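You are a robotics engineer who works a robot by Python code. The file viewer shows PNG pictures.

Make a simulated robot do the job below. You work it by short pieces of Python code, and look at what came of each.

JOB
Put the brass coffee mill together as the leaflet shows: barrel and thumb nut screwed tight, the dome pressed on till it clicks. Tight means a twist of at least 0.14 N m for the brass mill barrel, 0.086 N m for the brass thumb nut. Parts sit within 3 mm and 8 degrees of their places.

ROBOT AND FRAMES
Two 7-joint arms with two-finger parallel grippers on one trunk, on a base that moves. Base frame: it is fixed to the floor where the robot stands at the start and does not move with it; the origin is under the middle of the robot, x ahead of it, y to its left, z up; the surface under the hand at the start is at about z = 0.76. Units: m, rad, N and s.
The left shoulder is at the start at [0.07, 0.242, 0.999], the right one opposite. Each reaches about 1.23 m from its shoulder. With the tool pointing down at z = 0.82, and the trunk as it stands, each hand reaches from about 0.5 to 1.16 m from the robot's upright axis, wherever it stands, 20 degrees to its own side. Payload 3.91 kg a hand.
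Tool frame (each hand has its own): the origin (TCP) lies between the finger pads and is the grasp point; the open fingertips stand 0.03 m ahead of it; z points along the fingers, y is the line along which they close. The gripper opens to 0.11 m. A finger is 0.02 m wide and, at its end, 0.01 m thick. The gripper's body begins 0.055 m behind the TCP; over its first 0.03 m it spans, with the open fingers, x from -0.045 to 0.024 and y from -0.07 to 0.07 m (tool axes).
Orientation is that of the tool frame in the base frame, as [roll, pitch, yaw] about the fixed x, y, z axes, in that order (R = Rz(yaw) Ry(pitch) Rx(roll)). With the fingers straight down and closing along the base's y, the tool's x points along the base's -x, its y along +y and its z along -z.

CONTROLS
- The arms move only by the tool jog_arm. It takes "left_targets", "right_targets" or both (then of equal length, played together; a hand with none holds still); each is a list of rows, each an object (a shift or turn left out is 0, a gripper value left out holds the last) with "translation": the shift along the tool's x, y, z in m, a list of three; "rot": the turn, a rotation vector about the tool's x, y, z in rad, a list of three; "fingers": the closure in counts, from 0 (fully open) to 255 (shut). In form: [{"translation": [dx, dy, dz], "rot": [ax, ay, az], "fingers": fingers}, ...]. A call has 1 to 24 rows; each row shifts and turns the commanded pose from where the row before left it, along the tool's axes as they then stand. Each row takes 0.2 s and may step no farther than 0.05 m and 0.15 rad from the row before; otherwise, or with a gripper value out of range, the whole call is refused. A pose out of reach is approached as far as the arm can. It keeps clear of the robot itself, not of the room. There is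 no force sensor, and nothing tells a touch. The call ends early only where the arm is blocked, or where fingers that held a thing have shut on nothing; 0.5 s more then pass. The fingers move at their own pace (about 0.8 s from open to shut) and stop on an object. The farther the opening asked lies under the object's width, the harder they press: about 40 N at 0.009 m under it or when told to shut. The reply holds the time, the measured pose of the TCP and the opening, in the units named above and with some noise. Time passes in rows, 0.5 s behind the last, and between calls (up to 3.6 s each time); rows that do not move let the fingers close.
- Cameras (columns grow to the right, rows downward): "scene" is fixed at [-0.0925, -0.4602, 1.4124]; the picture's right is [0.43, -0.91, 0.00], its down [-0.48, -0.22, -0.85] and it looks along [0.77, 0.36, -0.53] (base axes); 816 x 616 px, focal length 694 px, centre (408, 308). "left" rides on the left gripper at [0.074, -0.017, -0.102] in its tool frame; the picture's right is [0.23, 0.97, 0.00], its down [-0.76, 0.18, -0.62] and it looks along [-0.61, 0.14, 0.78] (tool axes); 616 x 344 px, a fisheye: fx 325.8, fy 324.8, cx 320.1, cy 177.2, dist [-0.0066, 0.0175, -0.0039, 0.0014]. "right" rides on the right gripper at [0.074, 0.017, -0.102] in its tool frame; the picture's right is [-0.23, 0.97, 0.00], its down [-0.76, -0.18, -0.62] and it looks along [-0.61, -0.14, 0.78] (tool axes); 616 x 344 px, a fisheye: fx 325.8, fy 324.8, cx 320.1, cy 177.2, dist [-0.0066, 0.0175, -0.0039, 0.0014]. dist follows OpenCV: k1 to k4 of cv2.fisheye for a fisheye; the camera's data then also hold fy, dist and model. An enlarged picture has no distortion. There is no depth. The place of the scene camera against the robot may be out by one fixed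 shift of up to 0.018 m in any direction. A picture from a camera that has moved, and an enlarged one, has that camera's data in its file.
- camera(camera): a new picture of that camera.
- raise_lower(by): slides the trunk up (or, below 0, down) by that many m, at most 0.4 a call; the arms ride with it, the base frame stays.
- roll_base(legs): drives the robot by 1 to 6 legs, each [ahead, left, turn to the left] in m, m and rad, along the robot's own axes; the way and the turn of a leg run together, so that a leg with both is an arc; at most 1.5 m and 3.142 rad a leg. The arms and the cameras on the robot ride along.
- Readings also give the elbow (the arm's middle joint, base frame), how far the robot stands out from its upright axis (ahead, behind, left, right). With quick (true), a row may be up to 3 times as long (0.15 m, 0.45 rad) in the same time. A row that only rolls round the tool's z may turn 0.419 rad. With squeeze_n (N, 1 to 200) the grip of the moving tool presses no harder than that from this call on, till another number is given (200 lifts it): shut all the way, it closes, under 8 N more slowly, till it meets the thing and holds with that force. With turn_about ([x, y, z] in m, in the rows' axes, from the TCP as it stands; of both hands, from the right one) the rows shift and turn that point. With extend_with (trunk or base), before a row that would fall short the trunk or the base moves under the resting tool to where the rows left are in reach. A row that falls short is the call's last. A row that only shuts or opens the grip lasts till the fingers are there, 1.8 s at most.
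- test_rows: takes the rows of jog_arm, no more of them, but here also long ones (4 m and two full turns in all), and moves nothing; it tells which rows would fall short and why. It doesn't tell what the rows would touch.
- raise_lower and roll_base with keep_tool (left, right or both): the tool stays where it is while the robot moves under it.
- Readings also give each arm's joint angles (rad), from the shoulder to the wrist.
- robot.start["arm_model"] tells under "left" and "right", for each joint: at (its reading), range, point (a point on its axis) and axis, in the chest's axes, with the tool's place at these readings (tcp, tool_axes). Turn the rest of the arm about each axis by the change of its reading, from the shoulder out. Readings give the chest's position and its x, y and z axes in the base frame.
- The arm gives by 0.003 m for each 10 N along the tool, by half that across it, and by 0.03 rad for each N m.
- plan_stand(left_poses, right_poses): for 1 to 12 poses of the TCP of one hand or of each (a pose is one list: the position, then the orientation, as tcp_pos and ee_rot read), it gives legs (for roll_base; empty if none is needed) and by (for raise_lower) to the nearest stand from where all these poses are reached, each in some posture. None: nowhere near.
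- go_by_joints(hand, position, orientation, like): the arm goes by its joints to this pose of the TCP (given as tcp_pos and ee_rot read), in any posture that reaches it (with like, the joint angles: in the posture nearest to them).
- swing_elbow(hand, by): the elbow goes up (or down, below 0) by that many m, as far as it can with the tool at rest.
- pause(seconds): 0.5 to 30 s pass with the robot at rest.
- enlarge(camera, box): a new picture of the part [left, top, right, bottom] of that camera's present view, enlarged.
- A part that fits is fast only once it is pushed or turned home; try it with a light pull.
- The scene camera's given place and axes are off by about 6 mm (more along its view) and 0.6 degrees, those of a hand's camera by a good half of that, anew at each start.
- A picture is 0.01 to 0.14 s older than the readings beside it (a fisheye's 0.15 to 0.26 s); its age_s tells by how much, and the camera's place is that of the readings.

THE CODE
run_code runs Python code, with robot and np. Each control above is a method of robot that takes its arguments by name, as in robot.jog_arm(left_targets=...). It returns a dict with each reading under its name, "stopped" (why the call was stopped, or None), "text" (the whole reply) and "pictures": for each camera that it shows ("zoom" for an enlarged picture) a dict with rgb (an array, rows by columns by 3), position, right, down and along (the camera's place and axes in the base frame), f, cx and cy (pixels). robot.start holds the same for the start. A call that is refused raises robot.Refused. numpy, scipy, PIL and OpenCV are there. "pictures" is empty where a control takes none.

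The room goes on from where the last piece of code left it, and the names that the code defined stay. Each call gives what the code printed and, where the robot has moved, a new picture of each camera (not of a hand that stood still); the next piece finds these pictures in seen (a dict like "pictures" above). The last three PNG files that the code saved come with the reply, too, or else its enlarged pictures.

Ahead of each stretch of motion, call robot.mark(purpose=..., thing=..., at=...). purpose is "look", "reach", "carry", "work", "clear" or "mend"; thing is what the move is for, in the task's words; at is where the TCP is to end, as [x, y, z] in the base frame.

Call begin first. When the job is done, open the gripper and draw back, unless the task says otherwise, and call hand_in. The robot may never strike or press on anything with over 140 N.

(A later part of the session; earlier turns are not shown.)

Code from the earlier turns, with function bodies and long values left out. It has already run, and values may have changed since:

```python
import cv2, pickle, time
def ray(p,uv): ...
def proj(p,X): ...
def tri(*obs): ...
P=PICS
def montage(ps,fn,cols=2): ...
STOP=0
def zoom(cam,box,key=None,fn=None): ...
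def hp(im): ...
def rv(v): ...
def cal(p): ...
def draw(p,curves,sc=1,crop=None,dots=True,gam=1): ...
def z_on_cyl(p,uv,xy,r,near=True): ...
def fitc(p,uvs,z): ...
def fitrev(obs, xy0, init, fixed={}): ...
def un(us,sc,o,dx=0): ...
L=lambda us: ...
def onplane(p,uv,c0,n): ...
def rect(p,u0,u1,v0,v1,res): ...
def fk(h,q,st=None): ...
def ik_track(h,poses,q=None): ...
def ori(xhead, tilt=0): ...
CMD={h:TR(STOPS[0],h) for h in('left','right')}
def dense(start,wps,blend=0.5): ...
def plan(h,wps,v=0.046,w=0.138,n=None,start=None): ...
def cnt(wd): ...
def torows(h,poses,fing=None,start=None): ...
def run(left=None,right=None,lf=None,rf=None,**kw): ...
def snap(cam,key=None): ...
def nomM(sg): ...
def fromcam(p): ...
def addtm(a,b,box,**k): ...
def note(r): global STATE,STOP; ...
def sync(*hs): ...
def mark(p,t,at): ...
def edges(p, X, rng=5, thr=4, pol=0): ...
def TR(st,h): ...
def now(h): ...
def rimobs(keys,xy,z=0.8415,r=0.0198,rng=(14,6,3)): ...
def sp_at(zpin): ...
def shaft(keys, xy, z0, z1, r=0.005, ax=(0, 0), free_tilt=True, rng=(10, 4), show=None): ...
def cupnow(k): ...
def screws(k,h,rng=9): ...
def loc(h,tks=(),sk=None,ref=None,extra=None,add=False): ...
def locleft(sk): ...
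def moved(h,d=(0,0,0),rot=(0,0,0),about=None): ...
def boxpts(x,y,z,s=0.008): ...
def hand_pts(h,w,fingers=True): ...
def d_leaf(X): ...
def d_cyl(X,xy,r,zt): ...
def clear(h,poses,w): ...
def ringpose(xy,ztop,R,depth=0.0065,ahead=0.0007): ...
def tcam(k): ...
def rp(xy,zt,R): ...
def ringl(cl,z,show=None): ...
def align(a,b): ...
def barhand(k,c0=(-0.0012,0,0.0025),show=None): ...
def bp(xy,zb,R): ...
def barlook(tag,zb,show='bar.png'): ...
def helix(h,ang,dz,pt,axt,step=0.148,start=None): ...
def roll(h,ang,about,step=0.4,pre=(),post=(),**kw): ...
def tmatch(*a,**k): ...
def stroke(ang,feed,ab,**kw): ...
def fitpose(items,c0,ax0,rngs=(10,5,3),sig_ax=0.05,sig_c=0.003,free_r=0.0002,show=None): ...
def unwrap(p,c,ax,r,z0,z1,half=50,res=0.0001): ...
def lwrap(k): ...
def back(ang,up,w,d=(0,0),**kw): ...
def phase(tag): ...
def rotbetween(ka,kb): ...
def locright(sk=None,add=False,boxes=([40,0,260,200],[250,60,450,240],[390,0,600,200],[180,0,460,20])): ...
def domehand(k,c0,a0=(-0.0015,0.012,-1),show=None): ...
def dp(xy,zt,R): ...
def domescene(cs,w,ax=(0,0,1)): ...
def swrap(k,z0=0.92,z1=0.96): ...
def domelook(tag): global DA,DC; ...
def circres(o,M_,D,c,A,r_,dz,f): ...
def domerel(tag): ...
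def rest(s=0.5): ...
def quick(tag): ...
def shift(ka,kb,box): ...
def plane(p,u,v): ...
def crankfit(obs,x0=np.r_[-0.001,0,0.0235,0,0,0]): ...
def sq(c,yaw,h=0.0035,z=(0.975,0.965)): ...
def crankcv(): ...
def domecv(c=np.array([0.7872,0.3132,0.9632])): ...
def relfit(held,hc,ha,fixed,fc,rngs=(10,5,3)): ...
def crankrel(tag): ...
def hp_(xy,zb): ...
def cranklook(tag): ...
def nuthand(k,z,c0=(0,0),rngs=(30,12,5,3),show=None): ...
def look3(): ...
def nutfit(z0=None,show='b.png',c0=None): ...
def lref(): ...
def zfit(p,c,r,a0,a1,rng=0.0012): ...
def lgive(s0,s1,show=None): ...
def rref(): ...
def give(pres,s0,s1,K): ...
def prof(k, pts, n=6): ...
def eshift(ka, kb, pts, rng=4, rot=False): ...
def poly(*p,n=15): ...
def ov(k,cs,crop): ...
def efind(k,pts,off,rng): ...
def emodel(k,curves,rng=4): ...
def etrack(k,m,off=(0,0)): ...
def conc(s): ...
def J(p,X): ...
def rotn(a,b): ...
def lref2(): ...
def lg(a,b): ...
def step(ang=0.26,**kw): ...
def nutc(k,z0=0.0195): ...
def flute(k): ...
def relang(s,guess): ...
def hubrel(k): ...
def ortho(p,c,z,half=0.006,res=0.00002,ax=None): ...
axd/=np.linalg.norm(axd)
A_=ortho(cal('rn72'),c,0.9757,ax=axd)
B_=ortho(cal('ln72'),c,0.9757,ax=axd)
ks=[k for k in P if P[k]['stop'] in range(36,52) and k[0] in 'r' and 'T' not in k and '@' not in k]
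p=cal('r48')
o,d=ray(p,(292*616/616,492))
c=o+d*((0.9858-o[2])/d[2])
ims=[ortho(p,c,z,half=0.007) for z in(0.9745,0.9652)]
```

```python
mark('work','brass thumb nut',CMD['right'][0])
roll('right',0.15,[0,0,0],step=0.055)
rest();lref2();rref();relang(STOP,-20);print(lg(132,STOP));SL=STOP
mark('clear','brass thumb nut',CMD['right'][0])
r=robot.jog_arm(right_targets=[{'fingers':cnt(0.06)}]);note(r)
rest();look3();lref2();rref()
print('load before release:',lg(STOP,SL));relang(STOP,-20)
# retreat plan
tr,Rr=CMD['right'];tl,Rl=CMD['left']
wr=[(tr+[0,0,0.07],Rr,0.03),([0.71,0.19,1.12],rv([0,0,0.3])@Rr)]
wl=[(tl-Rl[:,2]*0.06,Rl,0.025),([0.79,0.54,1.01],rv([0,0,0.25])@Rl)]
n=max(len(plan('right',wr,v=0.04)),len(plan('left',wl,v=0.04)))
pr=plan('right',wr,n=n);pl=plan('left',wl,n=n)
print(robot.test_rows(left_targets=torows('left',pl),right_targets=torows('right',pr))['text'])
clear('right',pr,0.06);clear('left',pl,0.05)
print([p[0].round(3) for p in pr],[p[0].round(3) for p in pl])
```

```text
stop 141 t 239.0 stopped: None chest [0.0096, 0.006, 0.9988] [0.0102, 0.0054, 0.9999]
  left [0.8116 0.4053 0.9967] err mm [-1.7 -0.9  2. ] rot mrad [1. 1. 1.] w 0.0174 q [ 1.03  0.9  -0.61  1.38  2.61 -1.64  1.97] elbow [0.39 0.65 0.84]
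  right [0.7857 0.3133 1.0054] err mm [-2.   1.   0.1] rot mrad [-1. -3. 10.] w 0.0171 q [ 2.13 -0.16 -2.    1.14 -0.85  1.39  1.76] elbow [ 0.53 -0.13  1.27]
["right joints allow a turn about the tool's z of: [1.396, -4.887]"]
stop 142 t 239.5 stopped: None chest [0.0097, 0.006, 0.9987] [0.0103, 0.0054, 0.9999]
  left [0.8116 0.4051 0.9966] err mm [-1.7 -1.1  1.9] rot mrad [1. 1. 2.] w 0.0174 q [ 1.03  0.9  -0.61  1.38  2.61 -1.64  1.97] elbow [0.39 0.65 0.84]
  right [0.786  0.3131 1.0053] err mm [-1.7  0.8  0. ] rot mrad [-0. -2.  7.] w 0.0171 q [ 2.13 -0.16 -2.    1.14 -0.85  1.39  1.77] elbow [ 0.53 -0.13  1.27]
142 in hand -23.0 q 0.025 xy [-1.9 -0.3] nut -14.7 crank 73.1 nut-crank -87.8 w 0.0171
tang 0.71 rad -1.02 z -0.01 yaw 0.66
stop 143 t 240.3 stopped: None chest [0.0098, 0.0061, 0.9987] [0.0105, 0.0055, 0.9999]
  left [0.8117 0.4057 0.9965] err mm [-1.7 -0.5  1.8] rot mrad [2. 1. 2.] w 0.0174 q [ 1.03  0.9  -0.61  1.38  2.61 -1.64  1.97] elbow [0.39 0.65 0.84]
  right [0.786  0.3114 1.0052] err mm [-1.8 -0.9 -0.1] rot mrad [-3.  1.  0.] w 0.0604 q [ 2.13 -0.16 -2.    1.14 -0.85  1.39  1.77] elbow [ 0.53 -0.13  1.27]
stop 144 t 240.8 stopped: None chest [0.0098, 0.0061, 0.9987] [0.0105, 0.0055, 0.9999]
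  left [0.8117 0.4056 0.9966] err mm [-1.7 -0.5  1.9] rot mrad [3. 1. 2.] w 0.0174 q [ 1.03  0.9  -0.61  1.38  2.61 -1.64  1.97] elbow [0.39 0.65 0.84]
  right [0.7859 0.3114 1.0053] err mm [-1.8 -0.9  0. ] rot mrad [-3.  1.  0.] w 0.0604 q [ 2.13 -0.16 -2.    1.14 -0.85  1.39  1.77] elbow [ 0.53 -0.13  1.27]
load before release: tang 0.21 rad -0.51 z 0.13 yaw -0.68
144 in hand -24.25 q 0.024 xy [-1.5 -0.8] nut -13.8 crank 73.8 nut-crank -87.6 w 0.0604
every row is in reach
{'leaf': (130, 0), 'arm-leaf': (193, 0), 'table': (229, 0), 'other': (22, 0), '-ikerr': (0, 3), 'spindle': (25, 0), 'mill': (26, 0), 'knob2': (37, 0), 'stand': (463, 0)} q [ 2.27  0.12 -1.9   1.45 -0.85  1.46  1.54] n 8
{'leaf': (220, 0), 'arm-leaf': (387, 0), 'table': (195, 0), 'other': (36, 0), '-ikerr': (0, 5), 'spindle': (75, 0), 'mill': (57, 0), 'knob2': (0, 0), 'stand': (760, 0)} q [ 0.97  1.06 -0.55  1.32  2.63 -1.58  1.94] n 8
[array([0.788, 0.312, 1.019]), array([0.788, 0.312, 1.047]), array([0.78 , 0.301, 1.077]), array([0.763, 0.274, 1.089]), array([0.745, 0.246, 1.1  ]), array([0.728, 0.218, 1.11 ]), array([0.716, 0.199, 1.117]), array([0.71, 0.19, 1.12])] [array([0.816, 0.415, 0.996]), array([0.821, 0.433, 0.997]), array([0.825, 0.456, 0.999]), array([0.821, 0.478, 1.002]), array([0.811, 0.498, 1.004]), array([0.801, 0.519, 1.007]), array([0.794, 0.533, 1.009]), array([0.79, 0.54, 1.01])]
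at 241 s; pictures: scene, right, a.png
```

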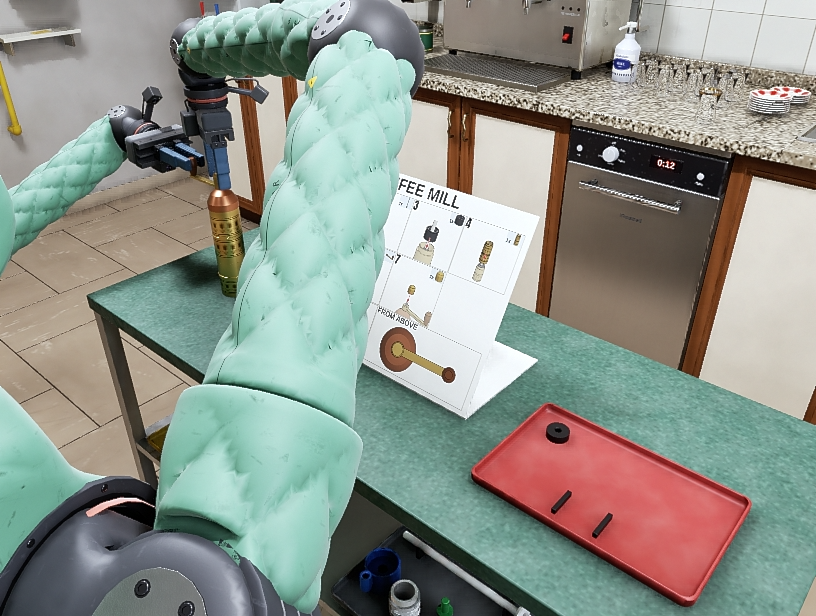

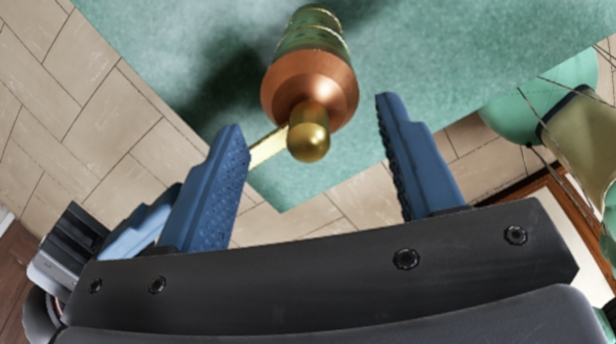

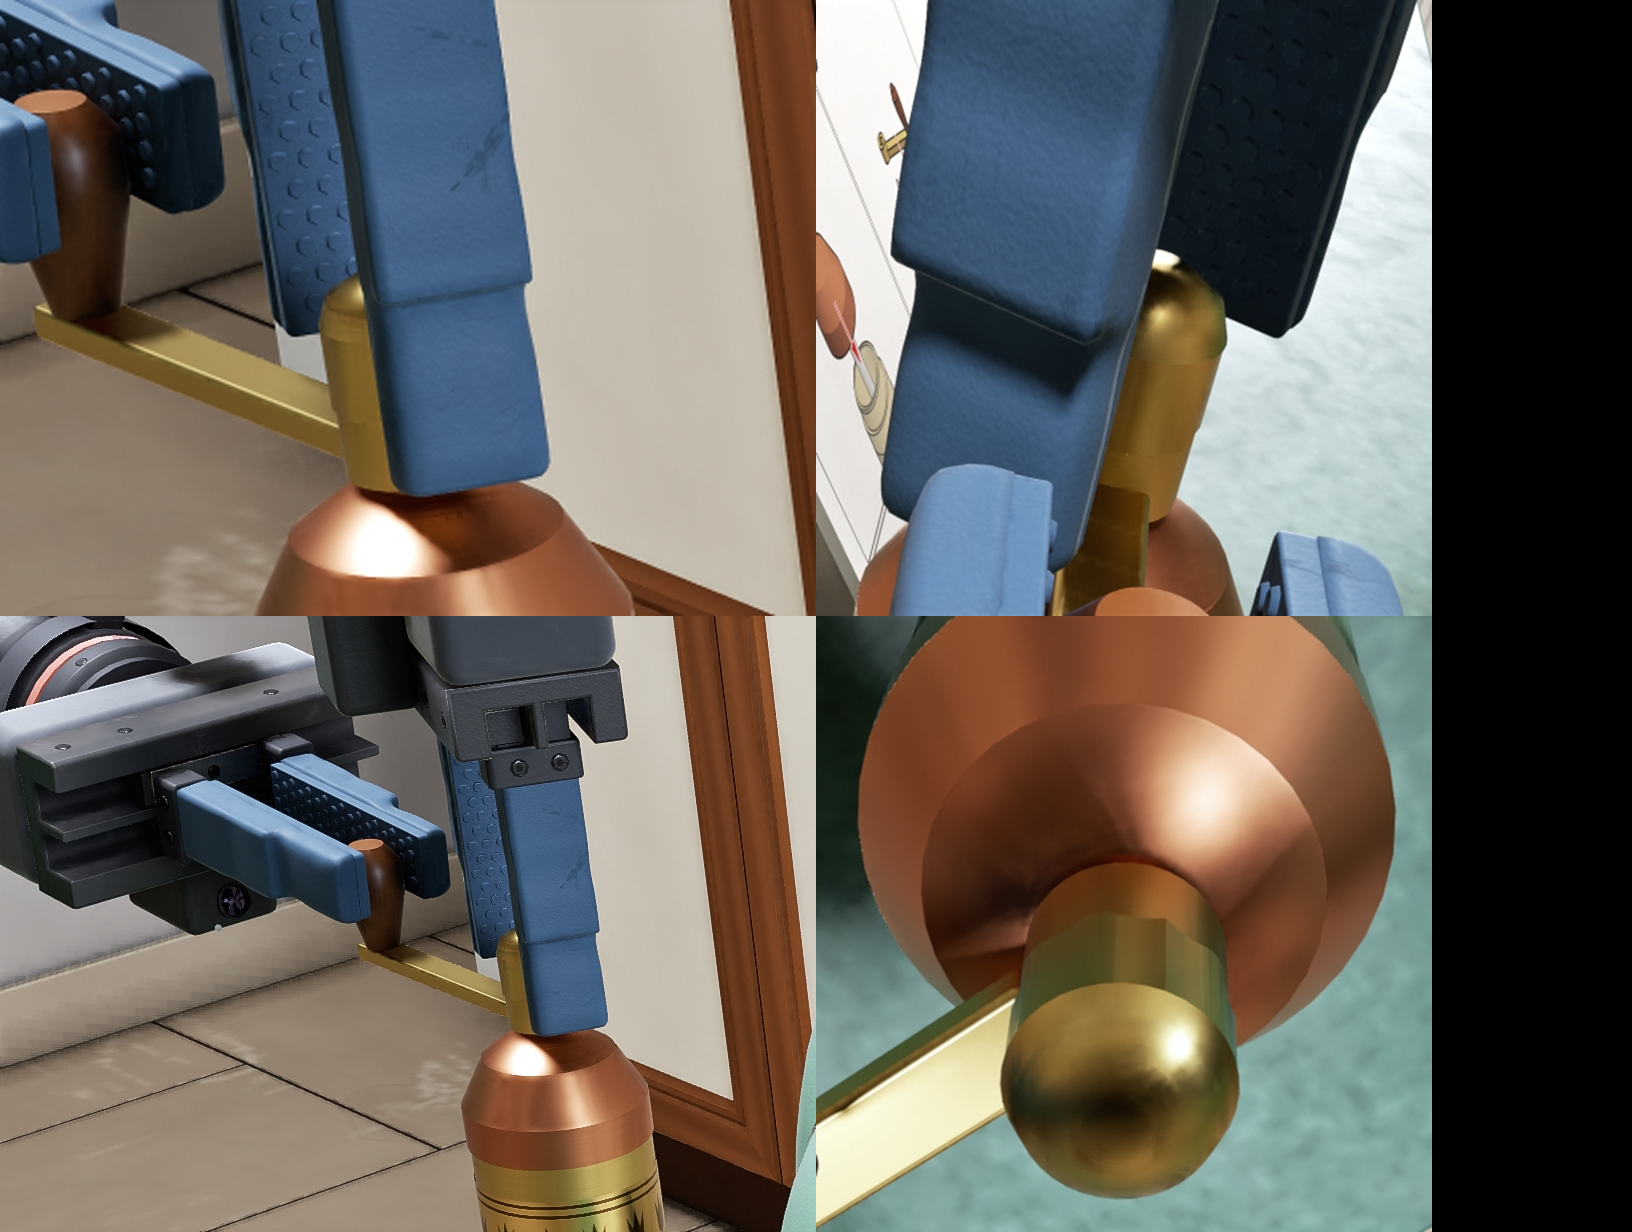

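```python
mark('clear','brass coffee mill',pr[-1][0])
run(left=[CMD['left']]+pl,right=[CMD['right']]+pr,lf={0:cnt(0.05)})
rest(1.0)
zoom('scene',[150,140,330,310],'smF');zoom('scene',[170,145,260,215],'stF');zoom('left',[200,10,420,230],'lF')
r=robot.camera(camera='right');pR=dict(r['pictures']['right'],cam='right',stop=STOP)
montage([P['smF'],P['stF']],'a.png');montage([P['lF']],'b.png',1)
```

```text
stop 145 t 243.4 stopped: None chest [0.0098, 0.0052, 0.9991] [0.0092, 0.0051, 0.9999]
  left [0.7884 0.5387 1.0105] err mm [-1.6 -1.3  0.5] rot mrad [ 1. -1.  2.] w 0.0504 q [ 0.95  1.07 -0.52  1.35  2.63 -1.57  1.95] elbow [0.31 0.71 0.87]
  right [0.7093 0.1903 1.12  ] err mm [-0.7  0.3 -0. ] rot mrad [ 2. -2.  1.] w 0.0604 q [ 2.29  0.12 -1.9   1.47 -0.84  1.46  1.56] elbow [ 0.49 -0.27  1.35]
stop 146 t 244.4 stopped: None chest [0.0099, 0.0052, 0.9991] [0.0093, 0.0051, 0.9999]
  left [0.7887 0.539  1.0107] err mm [-1.3 -1.   0.7] rot mrad [ 1. -1.  1.] w 0.0504 q [ 0.95  1.07 -0.52  1.35  2.63 -1.58  1.95] elbow [0.31 0.71 0.87]
  right [0.7093 0.1903 1.12  ] err mm [-0.7  0.3 -0. ] rot mrad [ 2. -1.  0.] w 0.0604 q [ 2.29  0.12 -1.9   1.47 -0.84  1.46  1.56] elbow [ 0.49 -0.27  1.35]
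at 244 s; pictures: scene, right, left, a.png, b.png
```

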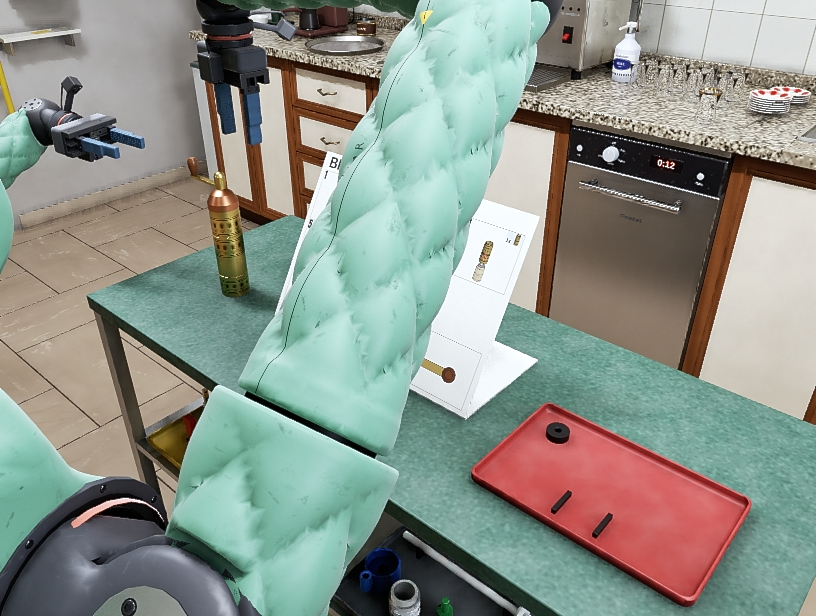

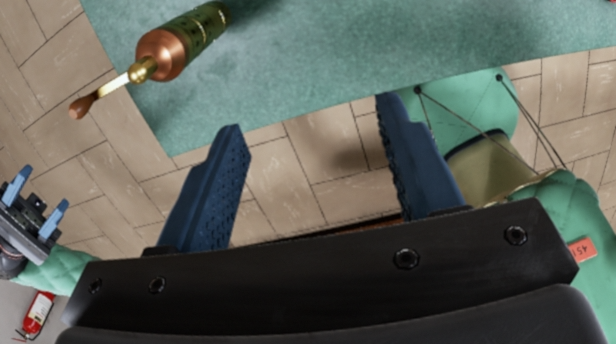

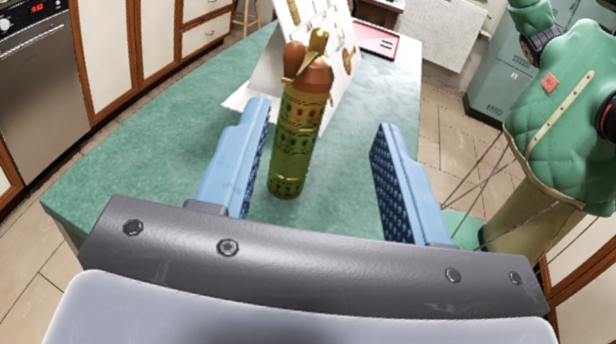

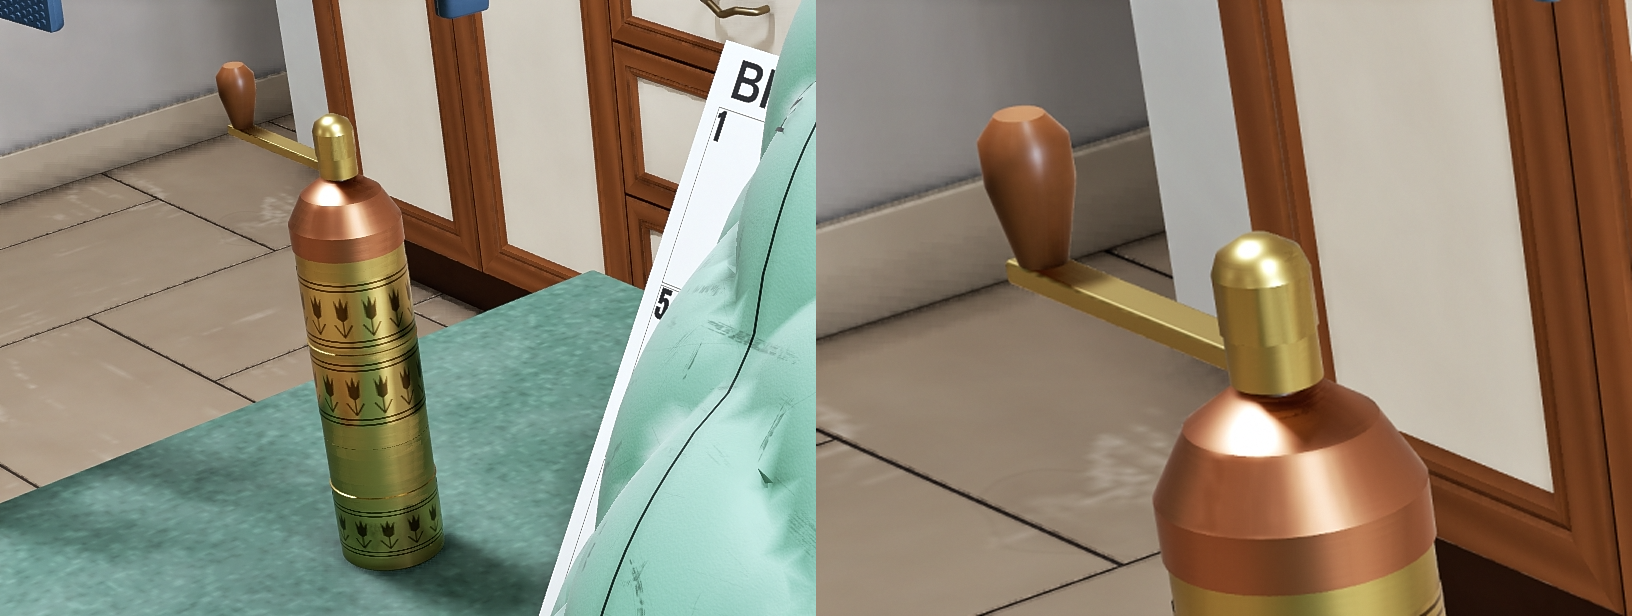

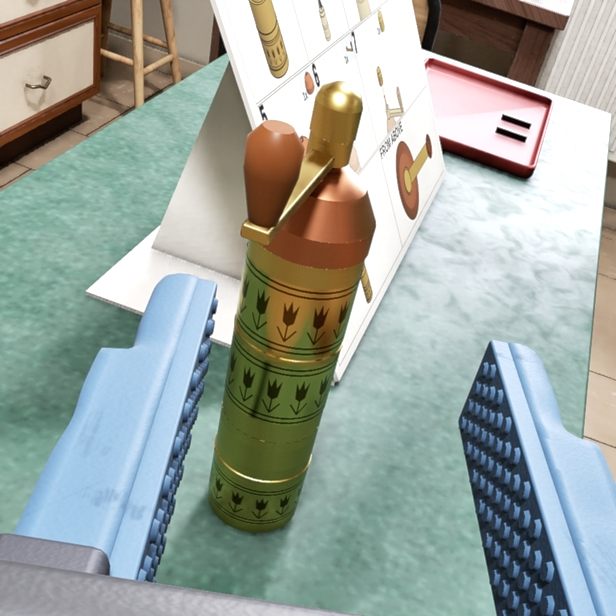

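```python
K,e=tri((cal('stF'),(202,115)),(cal('lF'),(277,127)));print('knob top',K,e,'radius',np.hypot(K[0]-0.7872,K[1]-0.3132))
s0=dict(robot.start['pictures']['scene']);s1=dict(robot.camera(camera='scene')['pictures']['scene']);P['sc0']=s0;P['sc1']=s1
print('tray corner px',shift('sc0','sc1',[660,480,760,612]),'leaflet px',shift('sc0','sc1',[490,200,545,380]))
print('mill vs before nut px',shift('sm70','smF',[285,180,430,450]))
zoom('left',[262,110,332,205],'lS');zoom('right',[55,20,205,130],'rS')
montage([P['lS'],P['rS']],'a.png')
```

```text
knob top [0.8085 0.3877 1.001 ] [0.00023471721584043007, 0.00023471721584069616] radius 0.07747027215918963
tray corner px [ 0.827  -0.8077] leaflet px [0.0329 0.024 ]
mill vs before nut px [0.3075 0.063 ]
at 244 s; pictures: a.png
```

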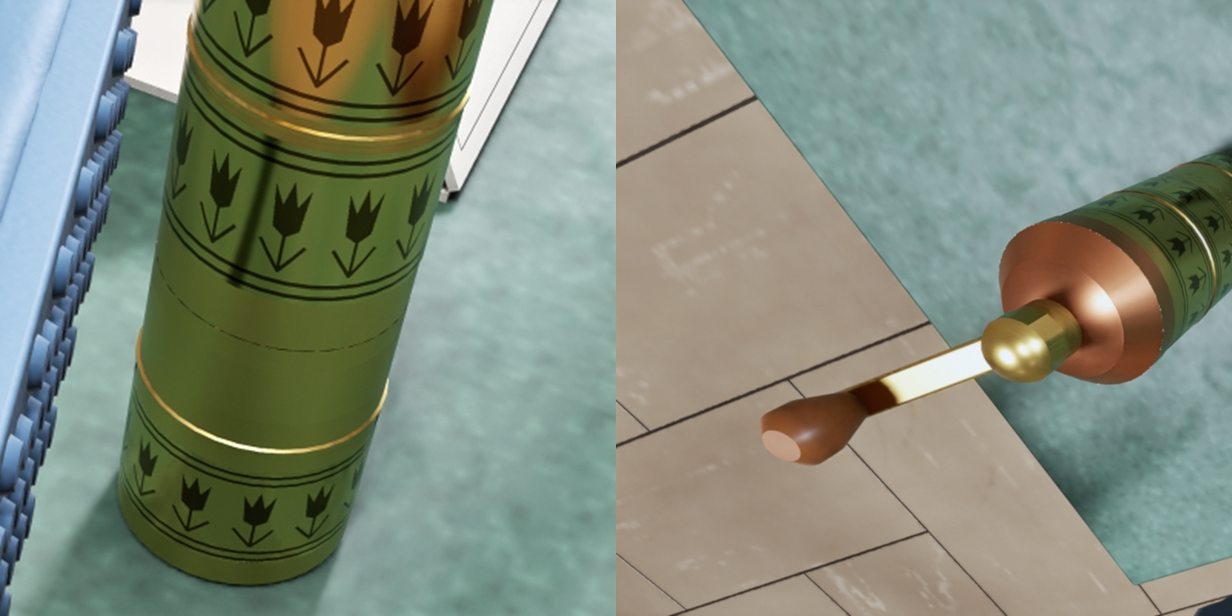

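Request:
hand_in()

```text
Handed in.
```

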